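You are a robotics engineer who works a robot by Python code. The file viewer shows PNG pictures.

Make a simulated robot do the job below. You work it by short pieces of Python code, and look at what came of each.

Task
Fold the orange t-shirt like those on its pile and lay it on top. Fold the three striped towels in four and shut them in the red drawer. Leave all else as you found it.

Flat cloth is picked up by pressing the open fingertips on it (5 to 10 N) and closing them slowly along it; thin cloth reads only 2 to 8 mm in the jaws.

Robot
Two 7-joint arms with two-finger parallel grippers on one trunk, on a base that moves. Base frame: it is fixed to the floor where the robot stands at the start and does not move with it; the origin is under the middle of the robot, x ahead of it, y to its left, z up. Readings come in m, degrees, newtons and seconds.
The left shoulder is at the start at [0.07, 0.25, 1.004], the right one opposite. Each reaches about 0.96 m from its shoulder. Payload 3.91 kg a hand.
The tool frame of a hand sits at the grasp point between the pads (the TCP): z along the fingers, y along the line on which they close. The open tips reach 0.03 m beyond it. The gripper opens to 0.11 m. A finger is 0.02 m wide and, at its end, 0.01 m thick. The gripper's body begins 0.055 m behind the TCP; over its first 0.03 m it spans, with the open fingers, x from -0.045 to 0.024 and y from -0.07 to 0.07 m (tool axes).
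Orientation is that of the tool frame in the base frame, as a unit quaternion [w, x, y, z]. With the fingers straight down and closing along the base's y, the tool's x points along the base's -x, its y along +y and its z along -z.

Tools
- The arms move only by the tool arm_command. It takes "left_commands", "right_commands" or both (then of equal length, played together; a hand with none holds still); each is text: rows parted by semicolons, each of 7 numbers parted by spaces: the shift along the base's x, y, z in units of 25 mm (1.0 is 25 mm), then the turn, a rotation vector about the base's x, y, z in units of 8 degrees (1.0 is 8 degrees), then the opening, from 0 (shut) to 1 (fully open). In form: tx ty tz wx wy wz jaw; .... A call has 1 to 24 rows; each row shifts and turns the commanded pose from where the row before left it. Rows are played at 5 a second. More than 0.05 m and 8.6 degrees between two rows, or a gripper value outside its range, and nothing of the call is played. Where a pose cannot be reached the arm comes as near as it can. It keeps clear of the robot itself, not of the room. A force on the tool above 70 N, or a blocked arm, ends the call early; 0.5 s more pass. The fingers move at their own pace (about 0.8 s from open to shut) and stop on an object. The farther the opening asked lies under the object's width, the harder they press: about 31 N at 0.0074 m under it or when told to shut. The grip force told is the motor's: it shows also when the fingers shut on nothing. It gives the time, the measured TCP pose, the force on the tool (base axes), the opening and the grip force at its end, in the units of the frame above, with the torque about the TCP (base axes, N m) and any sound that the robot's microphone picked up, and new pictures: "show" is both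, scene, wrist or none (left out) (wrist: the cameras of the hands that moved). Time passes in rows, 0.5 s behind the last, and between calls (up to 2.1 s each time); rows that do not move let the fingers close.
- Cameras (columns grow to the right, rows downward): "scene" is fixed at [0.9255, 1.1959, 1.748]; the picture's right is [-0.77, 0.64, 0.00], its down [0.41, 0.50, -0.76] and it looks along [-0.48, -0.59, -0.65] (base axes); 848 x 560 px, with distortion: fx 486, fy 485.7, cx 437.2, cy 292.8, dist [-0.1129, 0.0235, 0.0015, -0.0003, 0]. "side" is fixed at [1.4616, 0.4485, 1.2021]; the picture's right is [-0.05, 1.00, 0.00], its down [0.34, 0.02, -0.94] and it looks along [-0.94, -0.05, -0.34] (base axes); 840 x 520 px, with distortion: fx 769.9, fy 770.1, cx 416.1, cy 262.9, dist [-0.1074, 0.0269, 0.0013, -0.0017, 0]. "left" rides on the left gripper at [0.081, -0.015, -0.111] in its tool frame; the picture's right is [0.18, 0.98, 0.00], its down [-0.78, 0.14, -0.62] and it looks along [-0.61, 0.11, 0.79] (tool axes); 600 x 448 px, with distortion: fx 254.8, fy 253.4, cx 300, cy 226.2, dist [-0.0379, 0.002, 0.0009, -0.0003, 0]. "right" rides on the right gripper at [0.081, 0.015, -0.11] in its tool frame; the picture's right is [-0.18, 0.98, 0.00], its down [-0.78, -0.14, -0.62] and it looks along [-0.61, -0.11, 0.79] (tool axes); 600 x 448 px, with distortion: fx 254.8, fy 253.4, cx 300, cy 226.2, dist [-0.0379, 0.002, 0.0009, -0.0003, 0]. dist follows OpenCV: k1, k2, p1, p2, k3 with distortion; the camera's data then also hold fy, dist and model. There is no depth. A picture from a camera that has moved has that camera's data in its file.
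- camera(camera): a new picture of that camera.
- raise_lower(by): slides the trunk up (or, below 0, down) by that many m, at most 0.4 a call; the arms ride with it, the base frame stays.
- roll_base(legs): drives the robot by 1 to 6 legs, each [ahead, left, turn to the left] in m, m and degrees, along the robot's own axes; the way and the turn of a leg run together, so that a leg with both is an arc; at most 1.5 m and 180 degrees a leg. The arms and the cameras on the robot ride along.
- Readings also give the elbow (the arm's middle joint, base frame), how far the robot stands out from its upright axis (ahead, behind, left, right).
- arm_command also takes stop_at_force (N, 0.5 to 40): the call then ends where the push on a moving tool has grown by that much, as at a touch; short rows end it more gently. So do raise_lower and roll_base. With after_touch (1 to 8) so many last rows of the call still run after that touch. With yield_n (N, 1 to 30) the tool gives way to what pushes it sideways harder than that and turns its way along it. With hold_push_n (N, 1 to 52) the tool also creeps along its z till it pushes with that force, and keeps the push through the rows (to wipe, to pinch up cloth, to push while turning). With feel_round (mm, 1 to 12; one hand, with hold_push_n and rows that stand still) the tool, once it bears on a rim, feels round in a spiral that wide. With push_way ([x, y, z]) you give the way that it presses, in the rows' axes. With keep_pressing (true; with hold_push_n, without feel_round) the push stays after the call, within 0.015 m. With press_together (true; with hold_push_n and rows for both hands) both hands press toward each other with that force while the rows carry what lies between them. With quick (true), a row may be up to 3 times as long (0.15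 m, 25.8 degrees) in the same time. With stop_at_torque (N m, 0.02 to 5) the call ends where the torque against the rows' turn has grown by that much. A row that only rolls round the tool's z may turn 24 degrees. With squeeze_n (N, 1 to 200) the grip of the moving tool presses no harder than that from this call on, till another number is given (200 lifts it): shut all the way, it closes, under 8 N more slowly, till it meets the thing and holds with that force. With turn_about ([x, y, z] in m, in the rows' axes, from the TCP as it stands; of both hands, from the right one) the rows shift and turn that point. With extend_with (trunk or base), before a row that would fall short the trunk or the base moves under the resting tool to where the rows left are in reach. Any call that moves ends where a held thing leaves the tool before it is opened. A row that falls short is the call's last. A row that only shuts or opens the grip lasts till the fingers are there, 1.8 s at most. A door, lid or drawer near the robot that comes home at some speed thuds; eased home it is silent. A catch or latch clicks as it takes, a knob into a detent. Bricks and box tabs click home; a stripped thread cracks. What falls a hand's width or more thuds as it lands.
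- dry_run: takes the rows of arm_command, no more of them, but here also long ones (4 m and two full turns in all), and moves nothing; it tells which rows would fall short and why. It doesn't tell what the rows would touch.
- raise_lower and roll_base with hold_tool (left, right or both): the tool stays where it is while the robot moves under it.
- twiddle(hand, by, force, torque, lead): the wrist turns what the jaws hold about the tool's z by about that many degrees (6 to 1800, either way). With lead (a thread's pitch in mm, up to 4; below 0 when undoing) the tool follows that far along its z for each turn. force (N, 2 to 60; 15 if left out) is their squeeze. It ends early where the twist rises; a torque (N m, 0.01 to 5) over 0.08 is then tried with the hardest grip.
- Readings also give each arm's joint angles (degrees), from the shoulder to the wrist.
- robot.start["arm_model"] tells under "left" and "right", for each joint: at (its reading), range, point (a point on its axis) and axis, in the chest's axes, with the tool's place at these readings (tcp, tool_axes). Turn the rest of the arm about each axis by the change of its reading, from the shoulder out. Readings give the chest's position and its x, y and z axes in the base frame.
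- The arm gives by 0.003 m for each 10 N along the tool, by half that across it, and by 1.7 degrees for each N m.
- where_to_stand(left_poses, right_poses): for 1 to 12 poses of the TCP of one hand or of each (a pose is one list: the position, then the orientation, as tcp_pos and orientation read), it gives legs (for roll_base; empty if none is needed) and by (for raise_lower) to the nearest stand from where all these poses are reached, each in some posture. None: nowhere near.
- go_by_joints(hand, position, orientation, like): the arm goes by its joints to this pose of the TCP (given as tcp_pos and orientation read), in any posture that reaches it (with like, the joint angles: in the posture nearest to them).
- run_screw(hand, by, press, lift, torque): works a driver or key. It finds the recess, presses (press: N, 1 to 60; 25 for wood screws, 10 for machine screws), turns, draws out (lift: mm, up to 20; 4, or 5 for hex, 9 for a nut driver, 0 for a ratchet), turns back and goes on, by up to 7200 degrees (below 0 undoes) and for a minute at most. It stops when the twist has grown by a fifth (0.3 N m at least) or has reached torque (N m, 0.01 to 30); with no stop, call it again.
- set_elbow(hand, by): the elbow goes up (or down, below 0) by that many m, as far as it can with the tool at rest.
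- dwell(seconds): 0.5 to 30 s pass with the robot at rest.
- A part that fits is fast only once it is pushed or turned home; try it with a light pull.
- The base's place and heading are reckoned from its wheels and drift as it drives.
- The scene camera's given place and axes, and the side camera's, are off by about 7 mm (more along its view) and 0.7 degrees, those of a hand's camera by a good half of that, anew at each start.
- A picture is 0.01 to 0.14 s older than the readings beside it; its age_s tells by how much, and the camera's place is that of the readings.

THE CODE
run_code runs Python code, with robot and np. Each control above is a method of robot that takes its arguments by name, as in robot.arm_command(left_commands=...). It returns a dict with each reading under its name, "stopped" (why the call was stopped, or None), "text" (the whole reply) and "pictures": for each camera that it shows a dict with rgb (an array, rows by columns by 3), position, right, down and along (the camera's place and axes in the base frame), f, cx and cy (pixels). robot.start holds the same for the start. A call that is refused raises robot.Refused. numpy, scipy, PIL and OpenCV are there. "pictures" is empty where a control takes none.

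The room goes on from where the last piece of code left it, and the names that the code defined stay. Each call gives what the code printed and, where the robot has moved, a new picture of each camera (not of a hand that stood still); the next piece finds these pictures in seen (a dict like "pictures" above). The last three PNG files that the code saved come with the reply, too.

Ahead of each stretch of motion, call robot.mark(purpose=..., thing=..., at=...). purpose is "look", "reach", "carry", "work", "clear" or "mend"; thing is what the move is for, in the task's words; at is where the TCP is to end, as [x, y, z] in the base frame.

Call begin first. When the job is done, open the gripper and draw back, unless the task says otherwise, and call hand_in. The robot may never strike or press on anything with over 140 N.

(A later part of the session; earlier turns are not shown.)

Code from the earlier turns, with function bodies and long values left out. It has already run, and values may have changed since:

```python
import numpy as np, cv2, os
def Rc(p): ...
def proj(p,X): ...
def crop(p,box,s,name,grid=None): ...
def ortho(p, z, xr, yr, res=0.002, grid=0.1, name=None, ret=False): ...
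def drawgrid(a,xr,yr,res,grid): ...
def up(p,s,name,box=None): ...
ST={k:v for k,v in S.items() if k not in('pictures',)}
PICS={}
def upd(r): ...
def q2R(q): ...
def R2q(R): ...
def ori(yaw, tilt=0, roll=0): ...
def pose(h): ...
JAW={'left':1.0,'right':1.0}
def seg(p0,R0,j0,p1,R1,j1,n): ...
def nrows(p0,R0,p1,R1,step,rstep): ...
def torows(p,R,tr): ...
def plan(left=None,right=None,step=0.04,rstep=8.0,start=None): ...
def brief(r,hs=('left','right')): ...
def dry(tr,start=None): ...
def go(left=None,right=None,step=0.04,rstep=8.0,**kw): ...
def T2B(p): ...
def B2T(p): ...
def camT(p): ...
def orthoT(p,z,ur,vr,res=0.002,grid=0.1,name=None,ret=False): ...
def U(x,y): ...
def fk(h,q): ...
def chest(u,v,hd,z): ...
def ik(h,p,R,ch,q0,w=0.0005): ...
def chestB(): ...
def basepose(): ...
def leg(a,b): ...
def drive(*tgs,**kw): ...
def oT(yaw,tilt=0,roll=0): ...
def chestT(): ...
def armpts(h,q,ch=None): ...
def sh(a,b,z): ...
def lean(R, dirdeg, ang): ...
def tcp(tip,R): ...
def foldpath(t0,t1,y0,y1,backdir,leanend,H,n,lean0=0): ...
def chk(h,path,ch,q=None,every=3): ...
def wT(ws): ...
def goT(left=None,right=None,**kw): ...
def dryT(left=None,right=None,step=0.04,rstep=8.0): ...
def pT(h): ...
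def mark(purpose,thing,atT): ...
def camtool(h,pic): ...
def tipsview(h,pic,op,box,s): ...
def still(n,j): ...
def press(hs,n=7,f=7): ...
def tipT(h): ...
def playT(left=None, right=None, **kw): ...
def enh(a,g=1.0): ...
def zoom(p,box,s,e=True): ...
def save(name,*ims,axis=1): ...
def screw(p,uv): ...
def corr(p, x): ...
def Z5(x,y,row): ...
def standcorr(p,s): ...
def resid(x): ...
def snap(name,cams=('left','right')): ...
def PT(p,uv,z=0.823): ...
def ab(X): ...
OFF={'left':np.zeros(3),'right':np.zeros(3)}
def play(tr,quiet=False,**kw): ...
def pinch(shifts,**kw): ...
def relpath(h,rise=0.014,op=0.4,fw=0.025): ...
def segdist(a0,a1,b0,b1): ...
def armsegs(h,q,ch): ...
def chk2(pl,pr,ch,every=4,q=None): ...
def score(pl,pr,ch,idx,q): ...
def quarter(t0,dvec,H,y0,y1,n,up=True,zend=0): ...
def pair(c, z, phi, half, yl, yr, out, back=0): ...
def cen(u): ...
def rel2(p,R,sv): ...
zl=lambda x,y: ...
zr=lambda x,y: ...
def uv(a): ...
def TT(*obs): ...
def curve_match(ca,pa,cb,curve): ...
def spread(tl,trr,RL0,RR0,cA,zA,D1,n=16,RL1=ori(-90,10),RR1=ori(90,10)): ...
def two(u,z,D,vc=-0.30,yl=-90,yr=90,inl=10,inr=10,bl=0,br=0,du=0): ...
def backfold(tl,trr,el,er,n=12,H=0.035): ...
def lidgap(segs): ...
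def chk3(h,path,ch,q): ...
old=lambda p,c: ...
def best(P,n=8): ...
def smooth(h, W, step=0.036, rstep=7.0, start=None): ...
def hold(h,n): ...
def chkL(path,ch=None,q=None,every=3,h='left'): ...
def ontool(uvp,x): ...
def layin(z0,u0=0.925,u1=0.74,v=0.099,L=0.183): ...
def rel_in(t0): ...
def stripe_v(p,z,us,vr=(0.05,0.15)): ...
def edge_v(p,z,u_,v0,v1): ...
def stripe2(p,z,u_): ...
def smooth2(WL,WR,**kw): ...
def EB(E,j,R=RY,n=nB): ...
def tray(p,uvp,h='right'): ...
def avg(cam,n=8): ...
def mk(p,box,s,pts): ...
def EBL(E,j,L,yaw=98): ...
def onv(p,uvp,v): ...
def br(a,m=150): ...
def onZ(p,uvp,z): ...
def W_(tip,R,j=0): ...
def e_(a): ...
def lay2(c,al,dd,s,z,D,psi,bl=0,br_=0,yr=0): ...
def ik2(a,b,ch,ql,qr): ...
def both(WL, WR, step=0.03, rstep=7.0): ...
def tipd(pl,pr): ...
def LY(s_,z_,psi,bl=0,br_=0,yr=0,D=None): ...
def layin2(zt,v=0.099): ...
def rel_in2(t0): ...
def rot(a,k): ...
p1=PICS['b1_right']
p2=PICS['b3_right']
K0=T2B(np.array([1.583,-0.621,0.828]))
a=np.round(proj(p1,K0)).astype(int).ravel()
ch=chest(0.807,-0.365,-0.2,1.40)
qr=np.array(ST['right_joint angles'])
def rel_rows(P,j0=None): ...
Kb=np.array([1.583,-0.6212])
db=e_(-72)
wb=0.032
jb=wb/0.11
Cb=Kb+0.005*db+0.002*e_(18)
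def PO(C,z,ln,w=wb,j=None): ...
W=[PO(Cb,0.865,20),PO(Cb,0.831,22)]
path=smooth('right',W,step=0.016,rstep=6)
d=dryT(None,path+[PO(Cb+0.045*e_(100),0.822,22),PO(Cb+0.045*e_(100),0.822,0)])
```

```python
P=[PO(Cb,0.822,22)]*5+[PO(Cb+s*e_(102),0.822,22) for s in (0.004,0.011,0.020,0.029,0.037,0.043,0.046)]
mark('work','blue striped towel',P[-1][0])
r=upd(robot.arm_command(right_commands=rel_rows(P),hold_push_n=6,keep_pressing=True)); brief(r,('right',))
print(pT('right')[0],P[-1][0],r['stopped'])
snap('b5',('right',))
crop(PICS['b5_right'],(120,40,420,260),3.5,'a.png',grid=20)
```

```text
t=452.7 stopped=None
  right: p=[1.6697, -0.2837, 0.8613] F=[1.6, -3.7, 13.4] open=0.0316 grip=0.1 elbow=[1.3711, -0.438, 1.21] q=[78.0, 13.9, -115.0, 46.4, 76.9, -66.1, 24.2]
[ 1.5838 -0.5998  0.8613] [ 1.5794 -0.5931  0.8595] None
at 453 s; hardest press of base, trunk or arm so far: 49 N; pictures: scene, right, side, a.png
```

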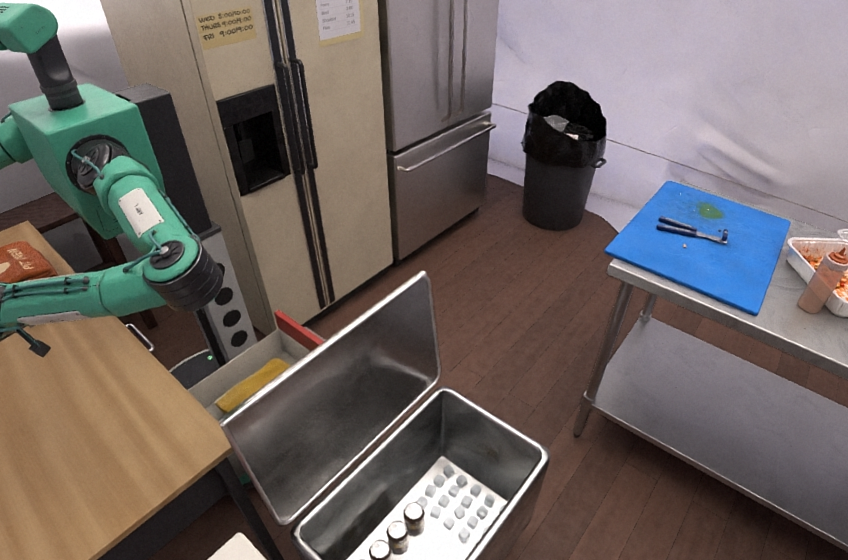

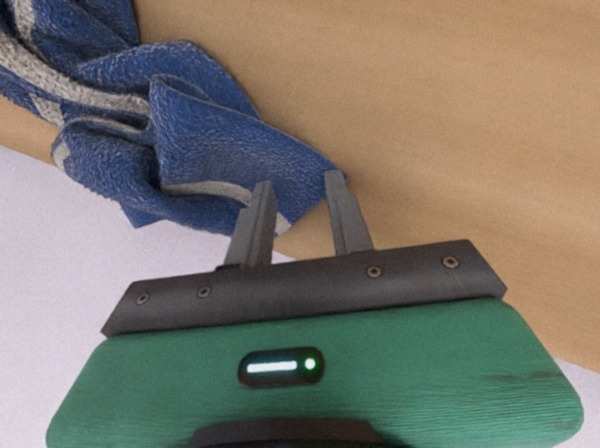

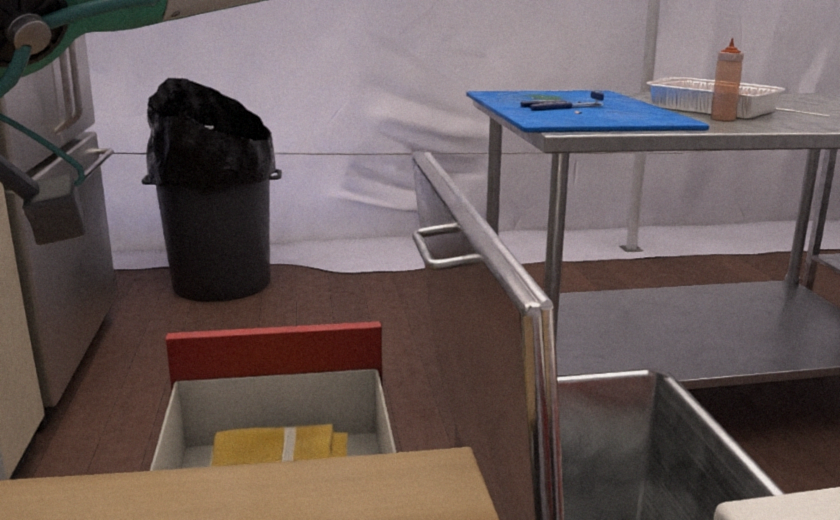

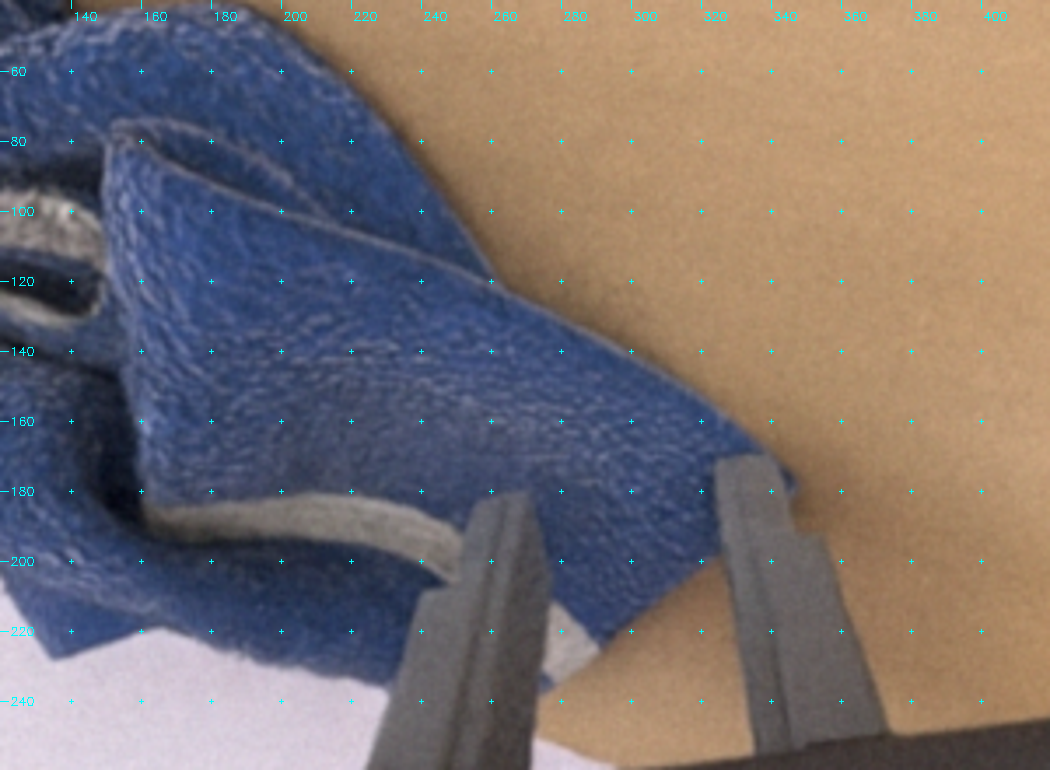

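```python
orthoT(PICS['b5_right'],0.825,(1.52,1.66),(-0.70,-0.56),res=0.0002,grid=0.02,name='a.png')
p,R=pT('right'); print(p+R.apply([0,0.026,0.03]),p+R.apply([0,0.016,0.03]),p+R.apply([0,-0.016,0.03]))
```

```text
[ 1.5815 -0.5871  0.8238] [ 1.5843 -0.5959  0.8275] [ 1.5934 -0.6241  0.8395]
at 453 s; hardest press of base, trunk or arm so far: 49 N; pictures: a.png
```

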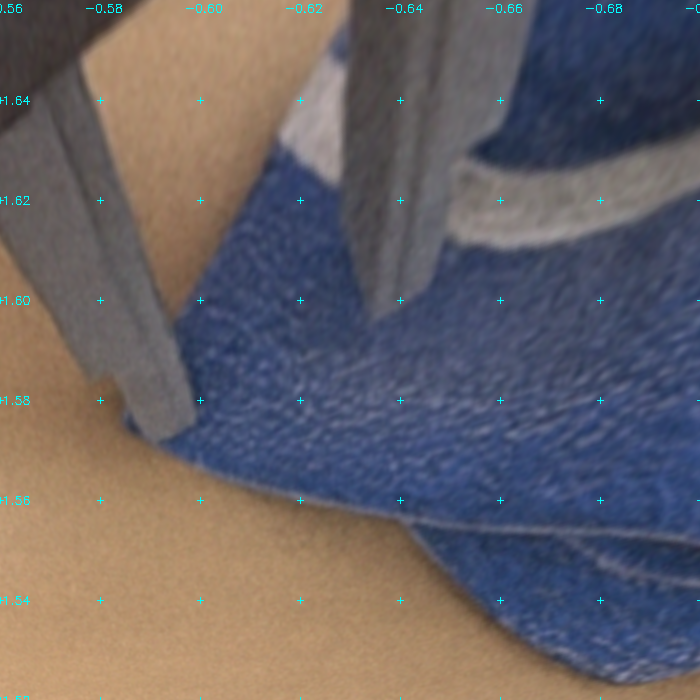

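```python
C1=np.array([1.5815,-0.5871])
P=[PO(C1,0.822,ln) for ln in (22,16.5,11,5.5,1,1,1)]
pl=P[-1]
P+=[(pl[0]+np.r_[0.012*db*k/7,0],pl[1],jb*(1-k/7)) for k in range(1,8)]
P+=[P[-1]]*2
mark('reach','blue striped towel',P[-1][0])
r=upd(robot.arm_command(right_commands=rel_rows(P),hold_push_n=7)); brief(r,('right',)); JAW['right']=0.0
OFF['right']=np.array([0,0,-0.0004*max(0,r['right_contact_force'][2])])
print(pT('right')[0],P[-1][0],r['stopped'])
snap('b6',('right',))
crop(PICS['b6_right'],(150,40,420,260),3.5,'a.png',grid=20)
```

```text
t=456.0 stopped=None
  right: p=[1.6786, -0.3013, 0.8555] F=[-0.6, 2.0, 6.0] open=0.0049 grip=7.0 elbow=[1.3632, -0.4669, 1.186] q=[73.5, 18.2, -100.9, 37.9, 92.0, -64.7, 2.8]
[ 1.5892 -0.6188  0.8555] [ 1.5916 -0.6232  0.8524] None
at 456 s; hardest press of base, trunk or arm so far: 49 N; pictures: scene, right, side, a.png
```

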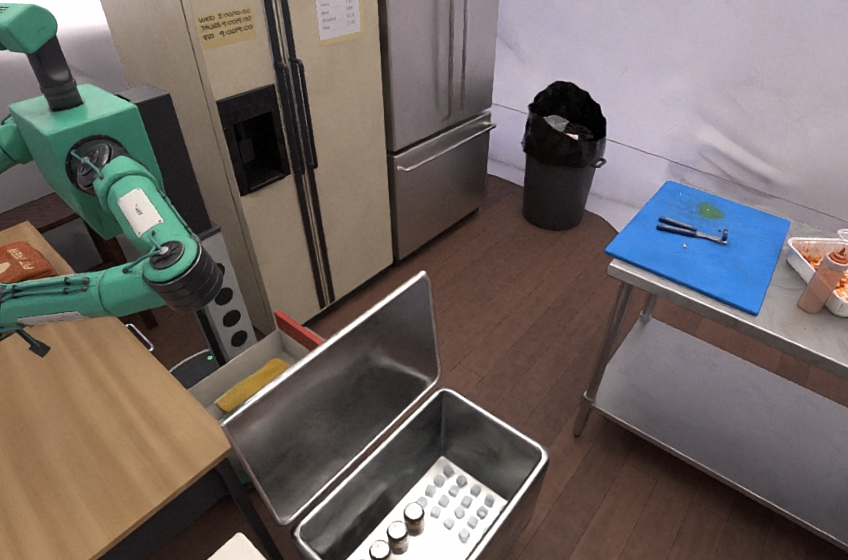

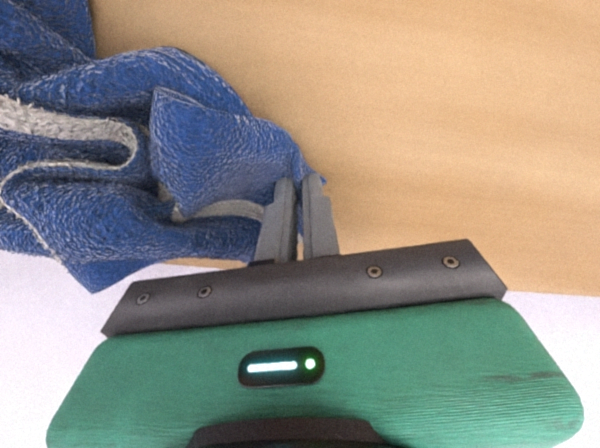

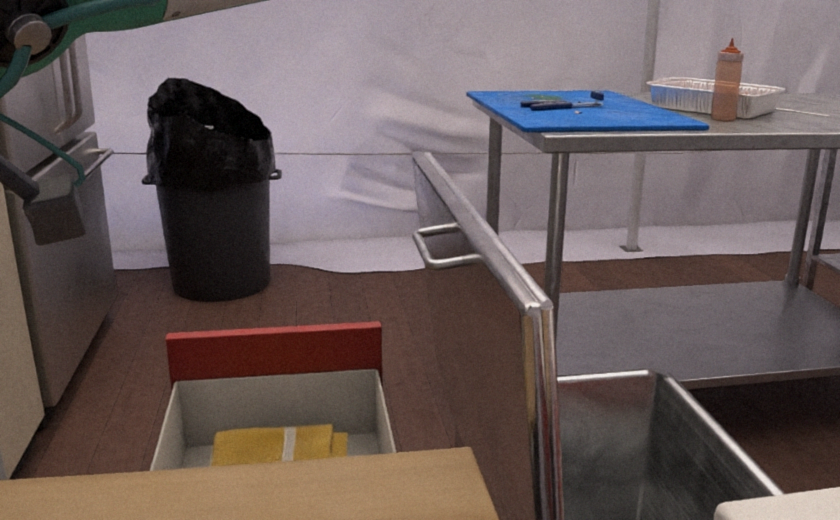

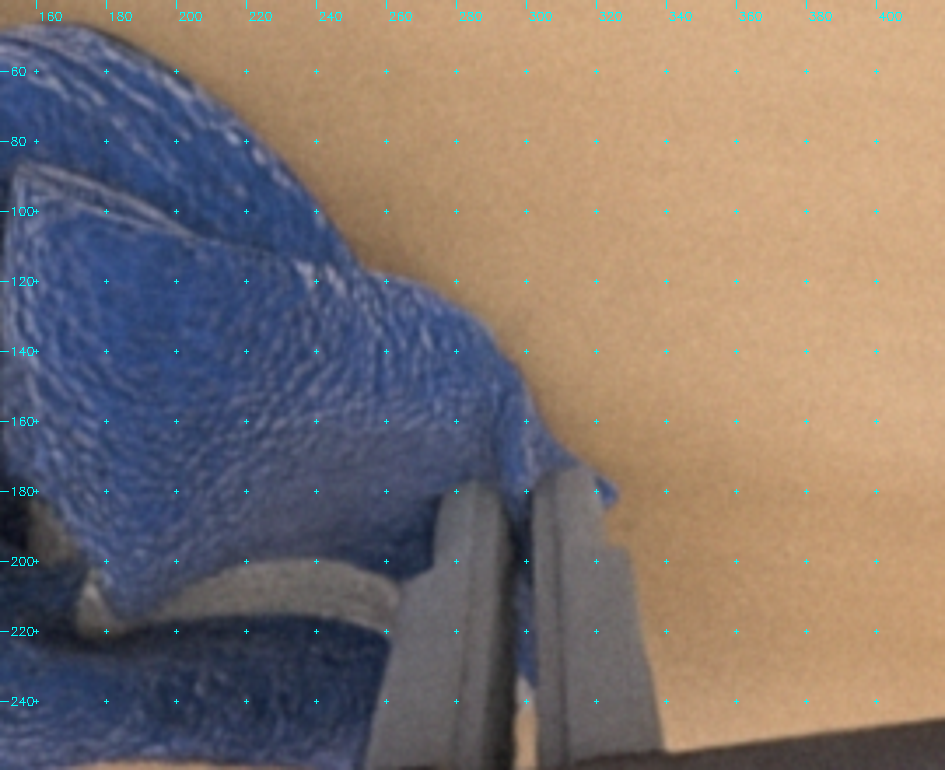

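```python
mark('carry','blue striped towel',pT('right')[0]+[0,0,0.102])
r=upd(robot.raise_lower(by=0.102)); OFF['right']=np.zeros(3); brief(r,('right','left'))
snap('b7',('right',))
crop(PICS['b7_right'],(100,0,450,280),3,'a.png',grid=20)
print(pT('right')[0],pT('left')[0],chestT()[0])
```

```text
t=457.9 stopped=None
  right: p=[1.6789, -0.3022, 0.9519] F=[0.1, 0.0, 0.0] open=0.0048 grip=7.0 elbow=[1.363, -0.4681, 1.2857] q=[73.6, 18.3, -102.0, 38.0, 92.6, -64.2, 2.9]
  left: p=[1.2012, 0.1137, 1.1756] F=[0.7, -0.4, -0.5] open=0.0665 grip=0.1 elbow=[0.865, 0.4582, 1.369] q=[53.2, 84.0, -68.4, 134.0, 109.8, -47.2, -49.6]
[ 1.5893 -0.6198  0.9519] [ 1.2006 -0.1197  1.1756] [ 0.816  -0.3608  1.399 ]
at 458 s; hardest press of base, trunk or arm so far: 49 N; pictures: scene, right, left, side, a.png
```

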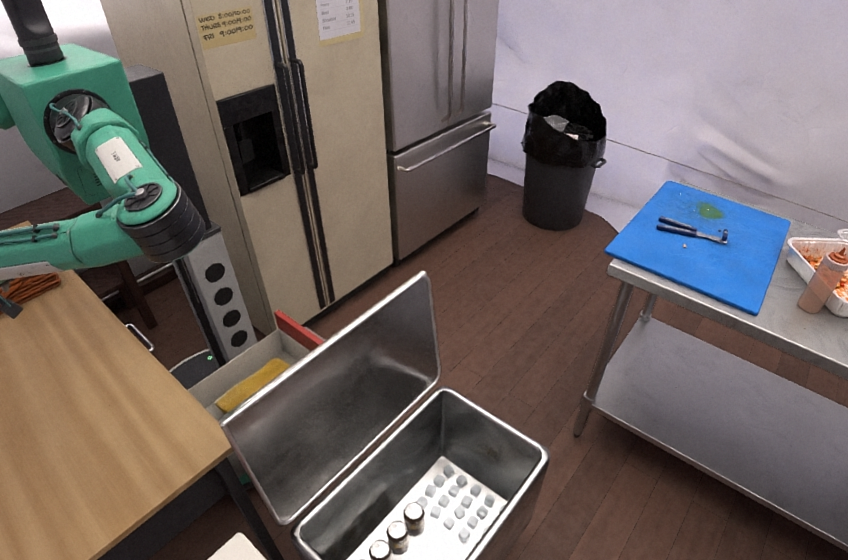

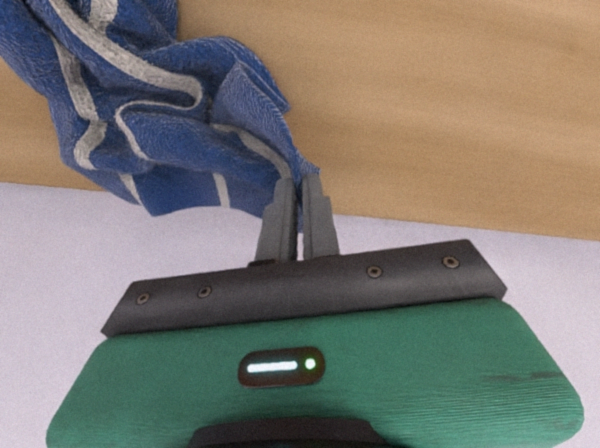

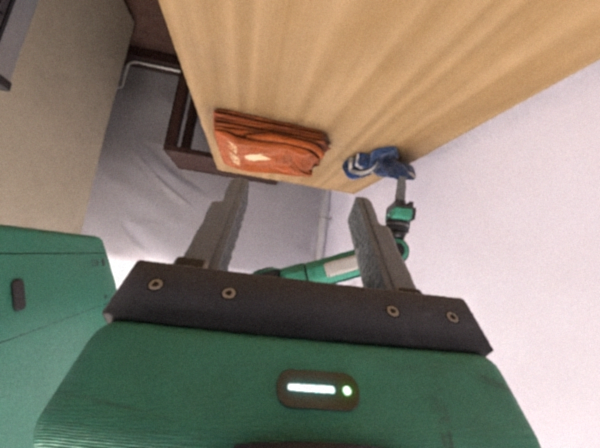

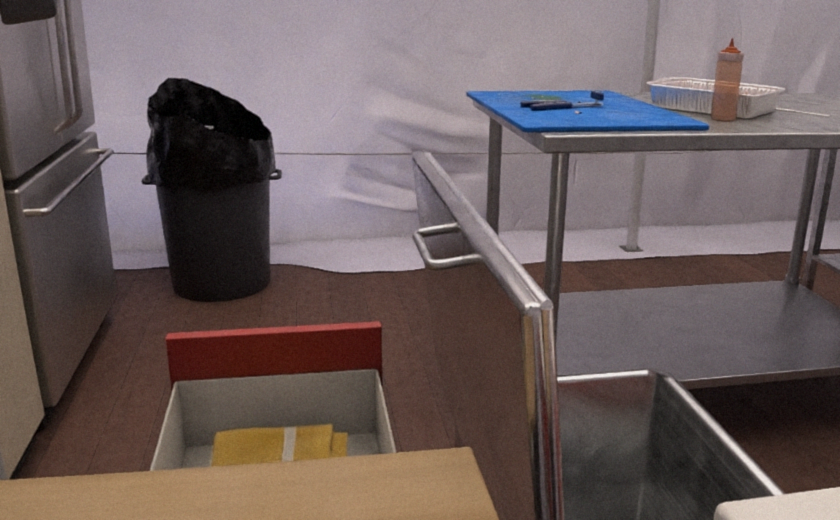

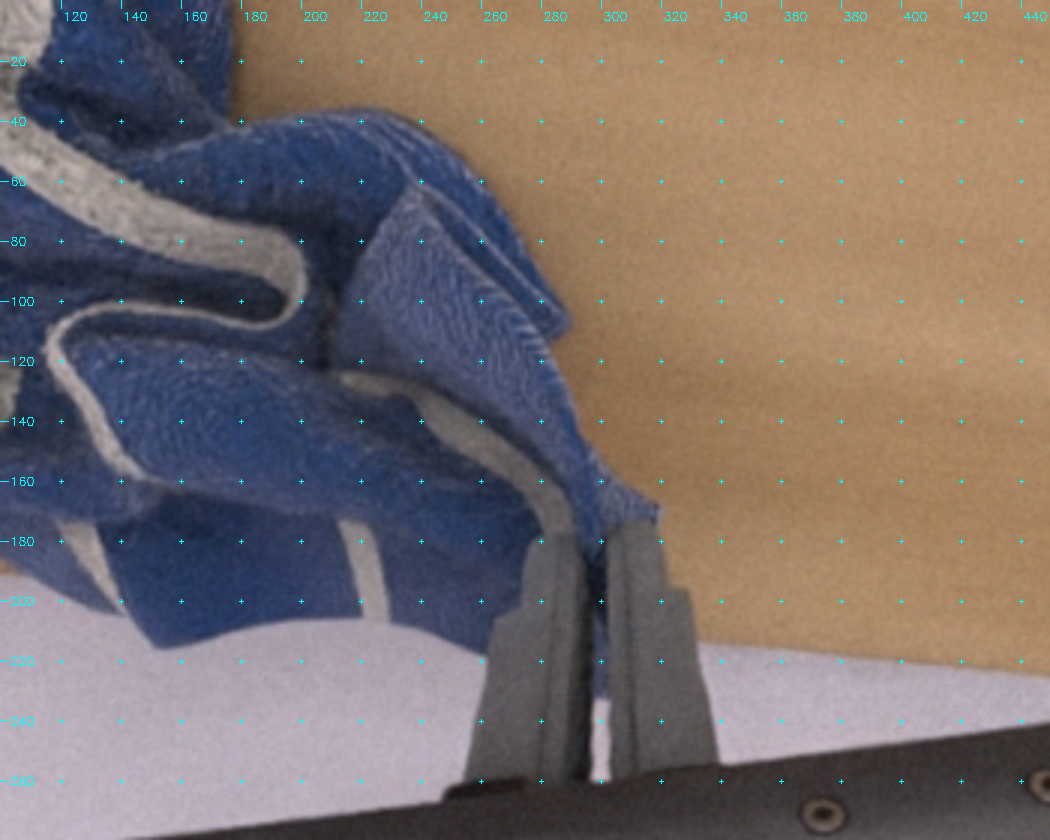

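```python
W=[(np.array([1.58,-0.62,1.06]),ori(14,4),0),(np.array([1.555,-0.60,1.21]),ori(5,6),0),(np.array([1.50,-0.555,1.335]),ori(-10,6),0),(np.array([1.41,-0.51,1.39]),ori(-28,4),0),(np.array([1.31,-0.495,1.40]),ori(-46,2),0),(np.array([1.275,-0.495,1.40]),ori(-53,0),0),(np.array([1.265,-0.495,1.40]),ori(-55,0),0)]
path=smooth('right',W,step=0.031,rstep=6)
print(len(path))
chkL(path,h='right',every=4)
d=dryT(None,path[:24]); print(d['text'][:200])
```

```text
22
0 [ 1.59 -0.62  0.98] 0.0 0 [  76.   20. -102.   43.   92.  -66.    6.] [ 1.25 -0.74  1.3 ] lid 0.964 gap 0.39 ('upper', 'upper')
4 [ 1.57 -0.62  1.1 ] 0.0 0 [  87.   29. -101.   60.   92.  -73.   20.] [ 1.24 -0.79  1.37] lid 0.964 gap 0.39 ('upper', 'upper')
8 [ 1.55 -0.6   1.22] 0.0 0 [  97.   32. -100.   71.   94.  -81.   35.] [ 1.23 -0.81  1.44] lid 0.964 gap 0.39 ('upper', 'upper')
12 [ 1.5  -0.56  1.33] 0.0 0 [106.  32. -98.  80.  98. -90.  56.] [ 1.22 -0.81  1.49] lid 0.964 gap 0.39 ('upper', 'upper')
16 [ 1.41 -0.51  1.39] 0.0 0 [114.  33. -97.  93. 107. -95.  88.] [ 1.2  -0.81  1.54] lid 0.964 gap 0.39 ('upper', 'upper')
20 [ 1.29 -0.5   1.4 ] 0.0 0 [121.  38. -97. 112. 117. -93. 123.] [ 1.16 -0.84  1.57] lid 0.938 gap 0.39 ('upper', 'upper')
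21 [ 1.26 -0.5   1.4 ] 0.0 0 [122.  39. -97. 116. 118. -91. 130.] [ 1.16 -0.85  1.57] lid 0.932 gap 0.39 ('upper', 'upper')
every row is in reach
every row is in reach
at 458 s; hardest press of base, trunk or arm so far: 49 N; pictures: scene, side
```

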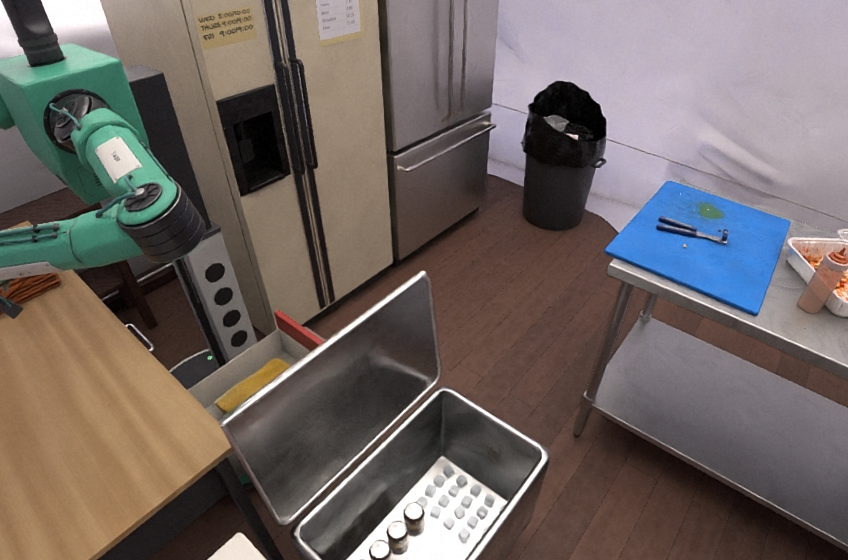

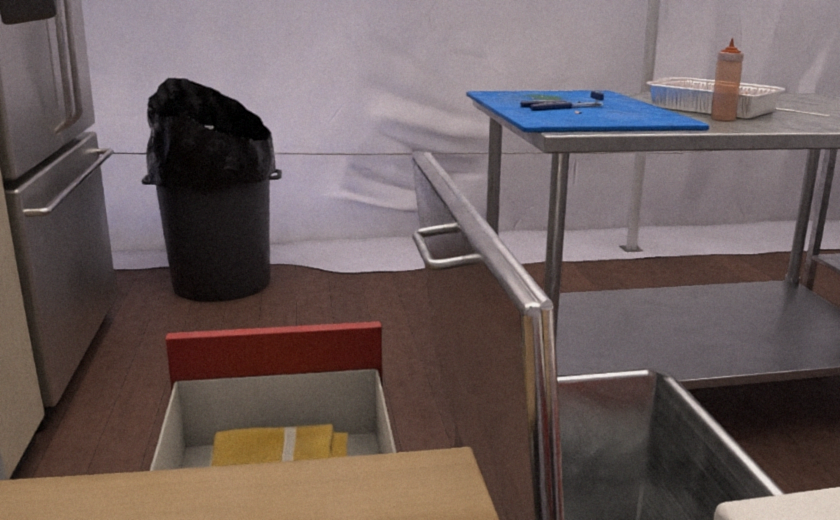

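```python
mark('carry','blue striped towel',W[-1][0])
r=playT(None,path)
```

```text
t 462.9 chest z 1.4015 []
  right T=[ 1.2638 -0.4955  1.4018] err=[-0.0011 -0.0007  0.0018] 0.6deg F=[0.0, 0.1, -0.9] open=0.0044 elbowT=[ 1.16 -0.85  1.56] q=[119.  39. -92. 116. 116. -94. 132.]
at 463 s; hardest press of base, trunk or arm so far: 49 N; pictures: scene, right, side
```

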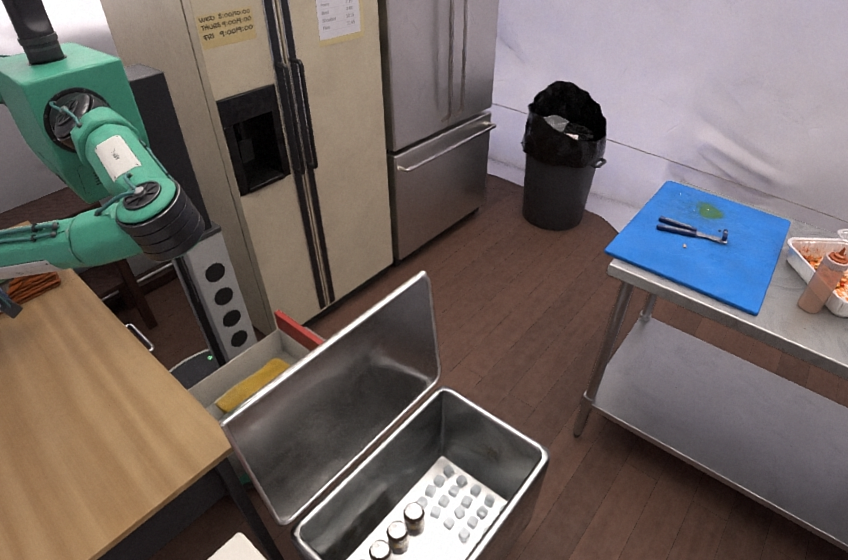

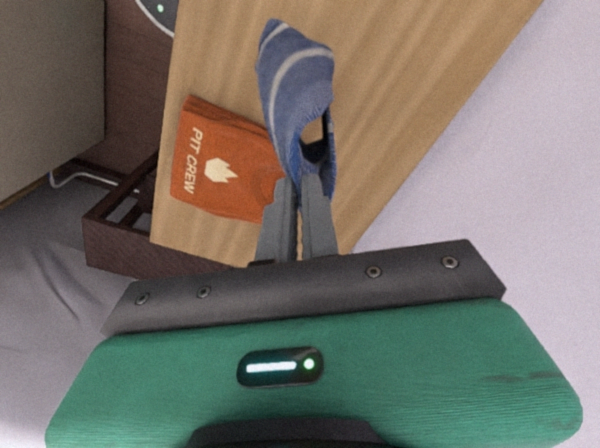

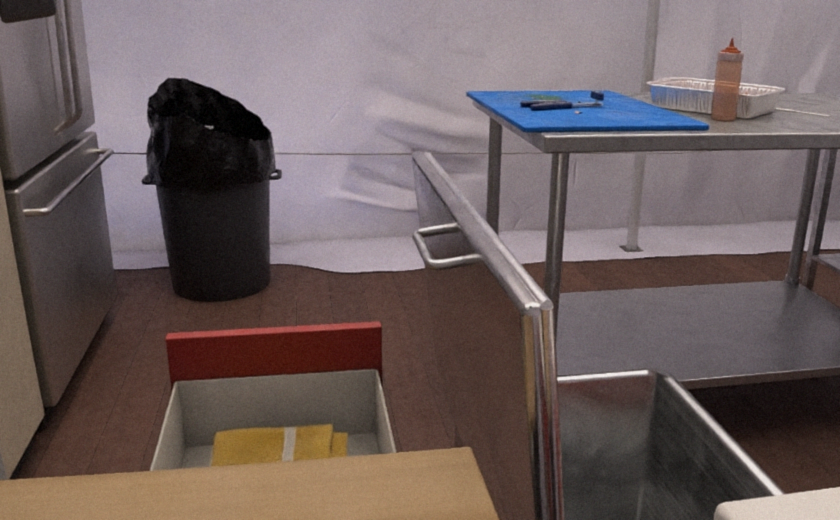

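```python
snap('b8',('right','left'))
crop(PICS['b8_left'],(180,60,440,300),4,'a.png',grid=20)
crop(PICS['b8_right'],(180,0,440,240),4,'b.png',grid=20)
```

```text
at 466 s; hardest press of base, trunk or arm so far: 49 N; pictures: a.png, b.png
```

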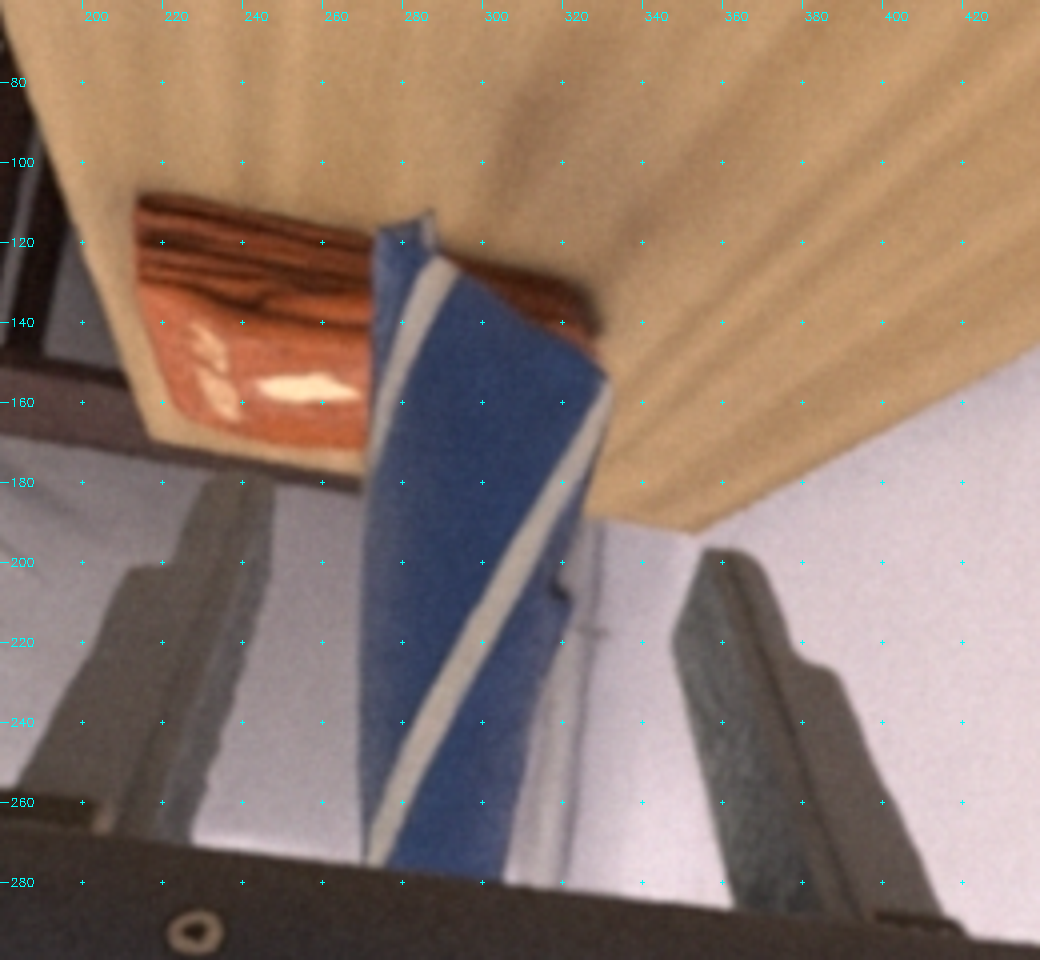

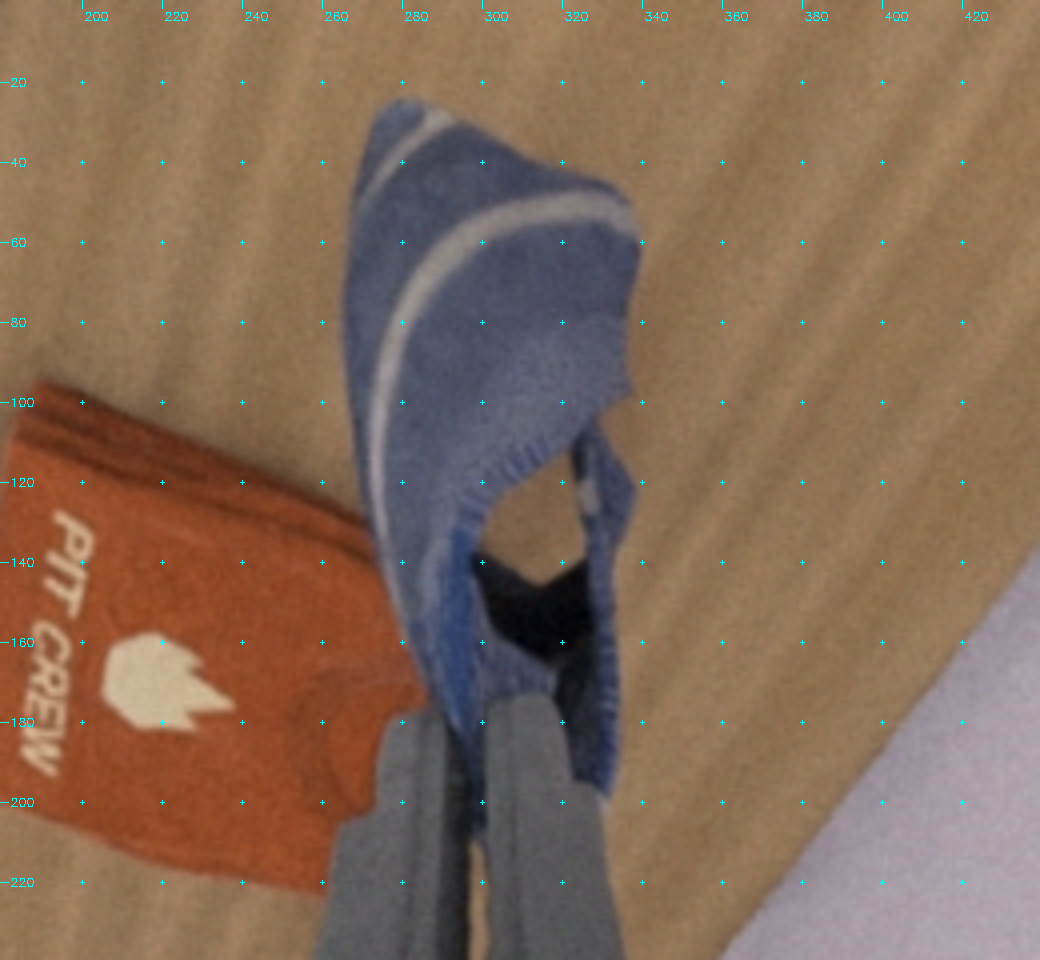

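```python
snap('b9',('right','left'))
pl_,pr_=PICS['b9_left'],PICS['b9_right']
crop(pl_,(250,90,360,290),6,'a.png',grid=10)
crop(pr_,(250,10,360,210),6,'b.png',grid=10)
```

```text
at 468 s; hardest press of base, trunk or arm so far: 49 N; pictures: a.png, b.png
```

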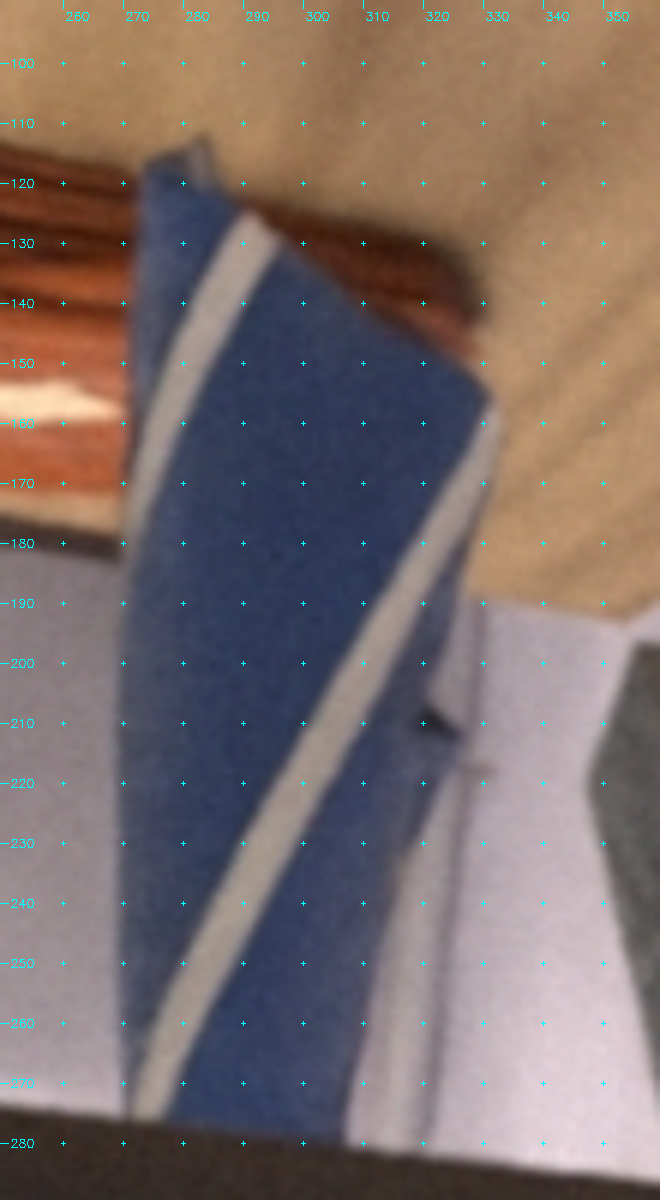

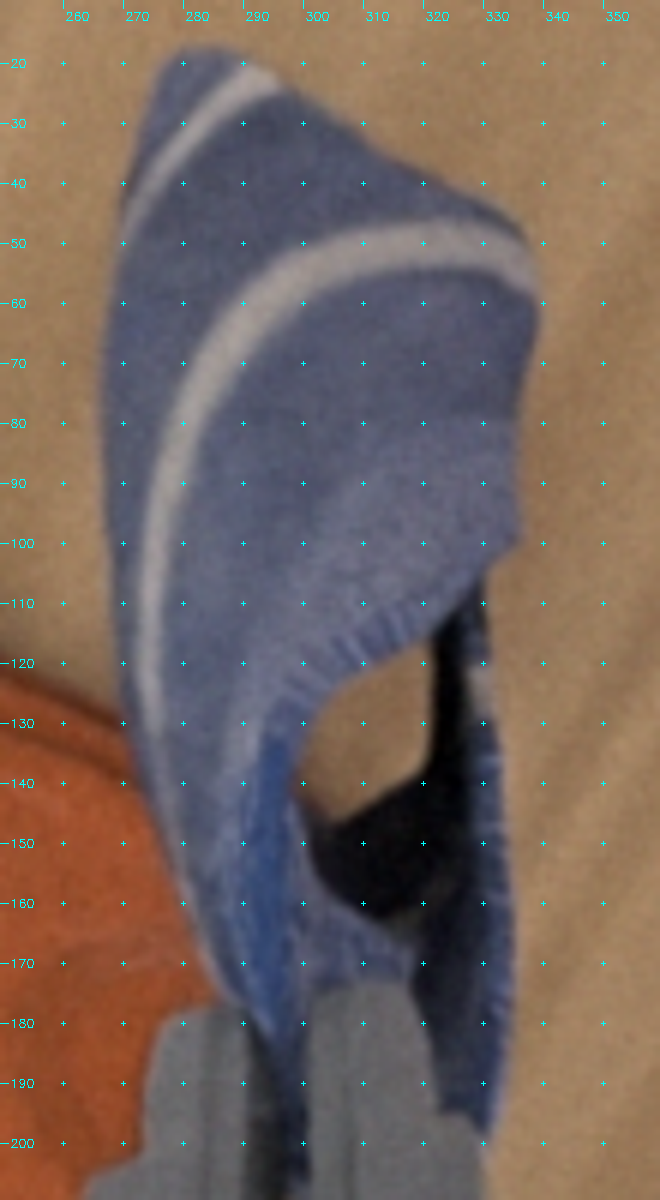

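```python
print('stripe2',TT((pl_,(293.5,127)),(pr_,(293.5,22))))
print('stripe1',TT((pl_,(332,159)),(pr_,(338,54))))
print('corner?',TT((pl_,(327,212)),(pr_,(336.5,100))))
for z in (0.98,1.0,1.02,1.04,1.07,1.1): 
    X=onZ(pr_,(336.5,100),z); print(z,X,proj(pl_,T2B(X)))
print(B2T(pl_['position']),B2T(pr_['position']))
```

```text
stripe2 (array([ 1.22  , -0.413 ,  0.9589]), [0.0027, 0.0027])
stripe1 (array([ 1.3041, -0.4227,  0.999 ]), [0.0003, 0.0003])
corner? (array([ 1.3206, -0.4757,  1.0895]), [0.0014, 0.0014])
0.98 [ 1.3419 -0.4899  0.98  ] [339.4636 165.3129]
1.0 [ 1.3378 -0.4874  1.    ] [337.0741 173.3458]
1.02 [ 1.3336 -0.4848  1.02  ] [334.6261 181.5687]
1.04 [ 1.3295 -0.4823  1.04  ] [332.1183 189.9863]
1.07 [ 1.3232 -0.4785  1.07  ] [328.2409 202.9876]
1.1 [ 1.317  -0.4747  1.1   ] [324.2203 216.4526]
[1.1751 0.0141 1.1917] [ 1.2315 -0.4227  1.5114]
at 468 s; hardest press of base, trunk or arm so far: 49 N; pictures: none, as the robot has not moved
```

```python
pr_=avg('right',8); pl_=avg('left',8); PICS['b10_right']=pr_; PICS['b10_left']=pl_
def enh(p,box,s,name,g=0.6,grid=10):
    a=np.asarray(p['rgb']).astype(float); c=a[box[1]:box[3],box[0]:box[2]]
    a=np.clip((a/ np.percentile(c,99))**g*255,0,255).astype(np.uint8)
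    lab=cv2.cvtColor(a,cv2.COLOR_RGB2LAB); lab[...,0]=cv2.createCLAHE(3.0,(8,8)).apply(lab[...,0]); crop(cv2.cvtColor(lab,cv2.COLOR_LAB2RGB),box,s,name,grid=grid)
enh(pl_,(250,90,360,290),6,'a.png'); enh(pr_,(250,10,360,210),6,'b.png')
```

```text
at 471 s; hardest press of base, trunk or arm so far: 49 N; pictures: a.png, b.png
```

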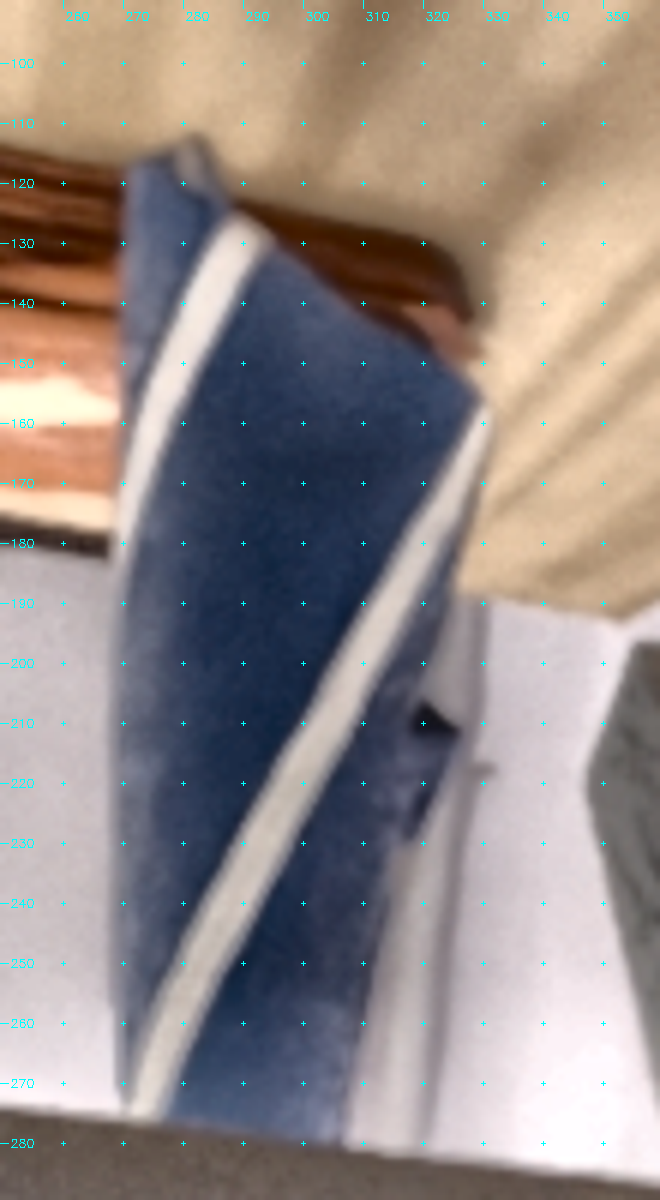

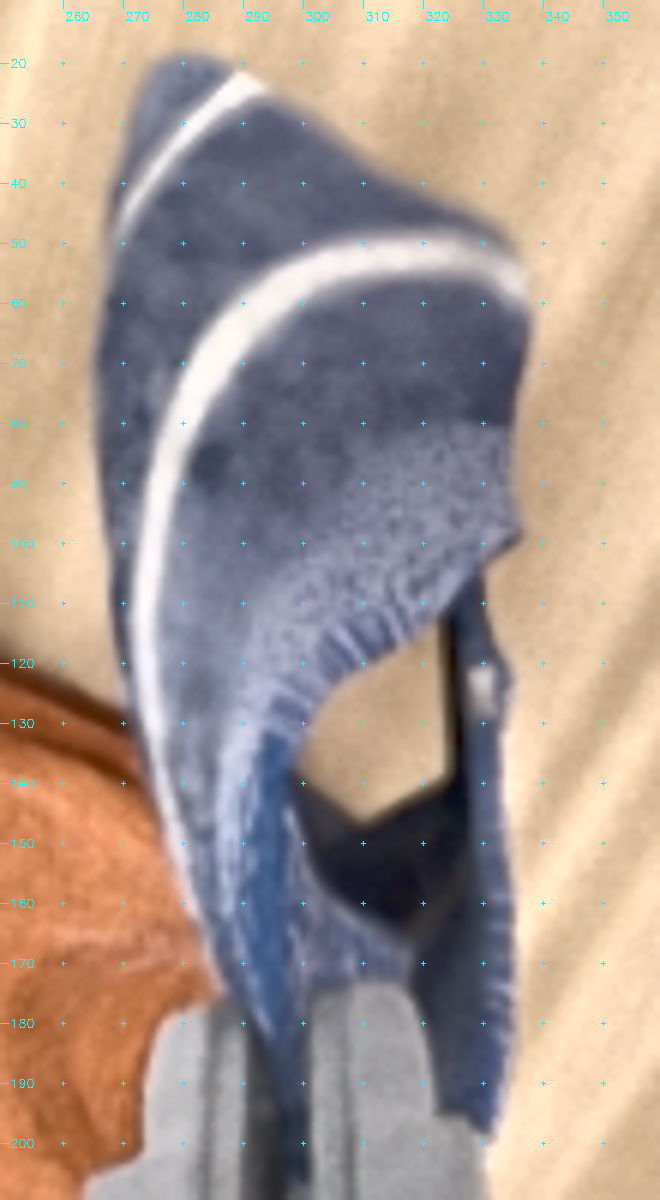

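```python
WL=[(np.array([1.235,-0.23,1.11]),ori(-88,58),0.45)]
WR=[(np.array([1.265,-0.495,1.40]),ori(15,0),0)]
L,Rr=both(WL,WR,step=0.02,rstep=6)
print(len(L)); chk2(L,Rr,chestT(),every=6)
d=dryT(L,Rr); print(d['text'][:100])
if 'short' not in d['text']:
    mark('reach','blue striped towel',WL[-1][0])
    r=playT(L,Rr)
```

```text
12
0 L 0.0 0 [ 54.  82. -71. 133. 109. -46. -50.] [0.95 0.28 1.36] R 0.0 0 [118.  39. -92. 116. 116. -95. 126.] [ 1.16 -0.85  1.55] gap 0.388 ('fingers', 'fingers')
6 L 0.0 0 [ 51.  72. -73. 129. 107. -39. -51.] [1.   0.26 1.32] R 0.0 0 [114.  39. -88. 116. 115. -97.  93.] [ 1.17 -0.85  1.53] gap 0.358 ('fingers', 'fingers')
11 L 0.0 0 [ 48.  64. -74. 124. 107. -35. -54.] [1.03 0.24 1.28] R 0.0 0 [ 111.   39.  -84.  116.  113. -100.   64.] [ 1.18 -0.85  1.52] gap 0.341 ('fingers', 'fingers')
every row is in reach
every row is in reach
t 474.1 chest z 1.4014 []
  left T=[ 1.235  -0.23    1.1103] err=[0.     0.     0.0003] 0.3deg F=[0.9, -0.4, -0.5] open=0.0495 elbowT=[1.02 0.24 1.27] q=[ 44.  64. -70. 124. 104. -37. -53.]
  right T=[ 1.2659 -0.4947  1.4008] err=[0.0009 0.0005 0.0008] 0.3deg F=[0.1, 0.2, -0.7] open=0.0044 elbowT=[ 1.18 -0.85  1.52] q=[ 111.   39.  -84.  116.  114. -100.   65.]
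at 474 s; hardest press of base, trunk or arm so far: 49 N; pictures: scene, right, left, side
```

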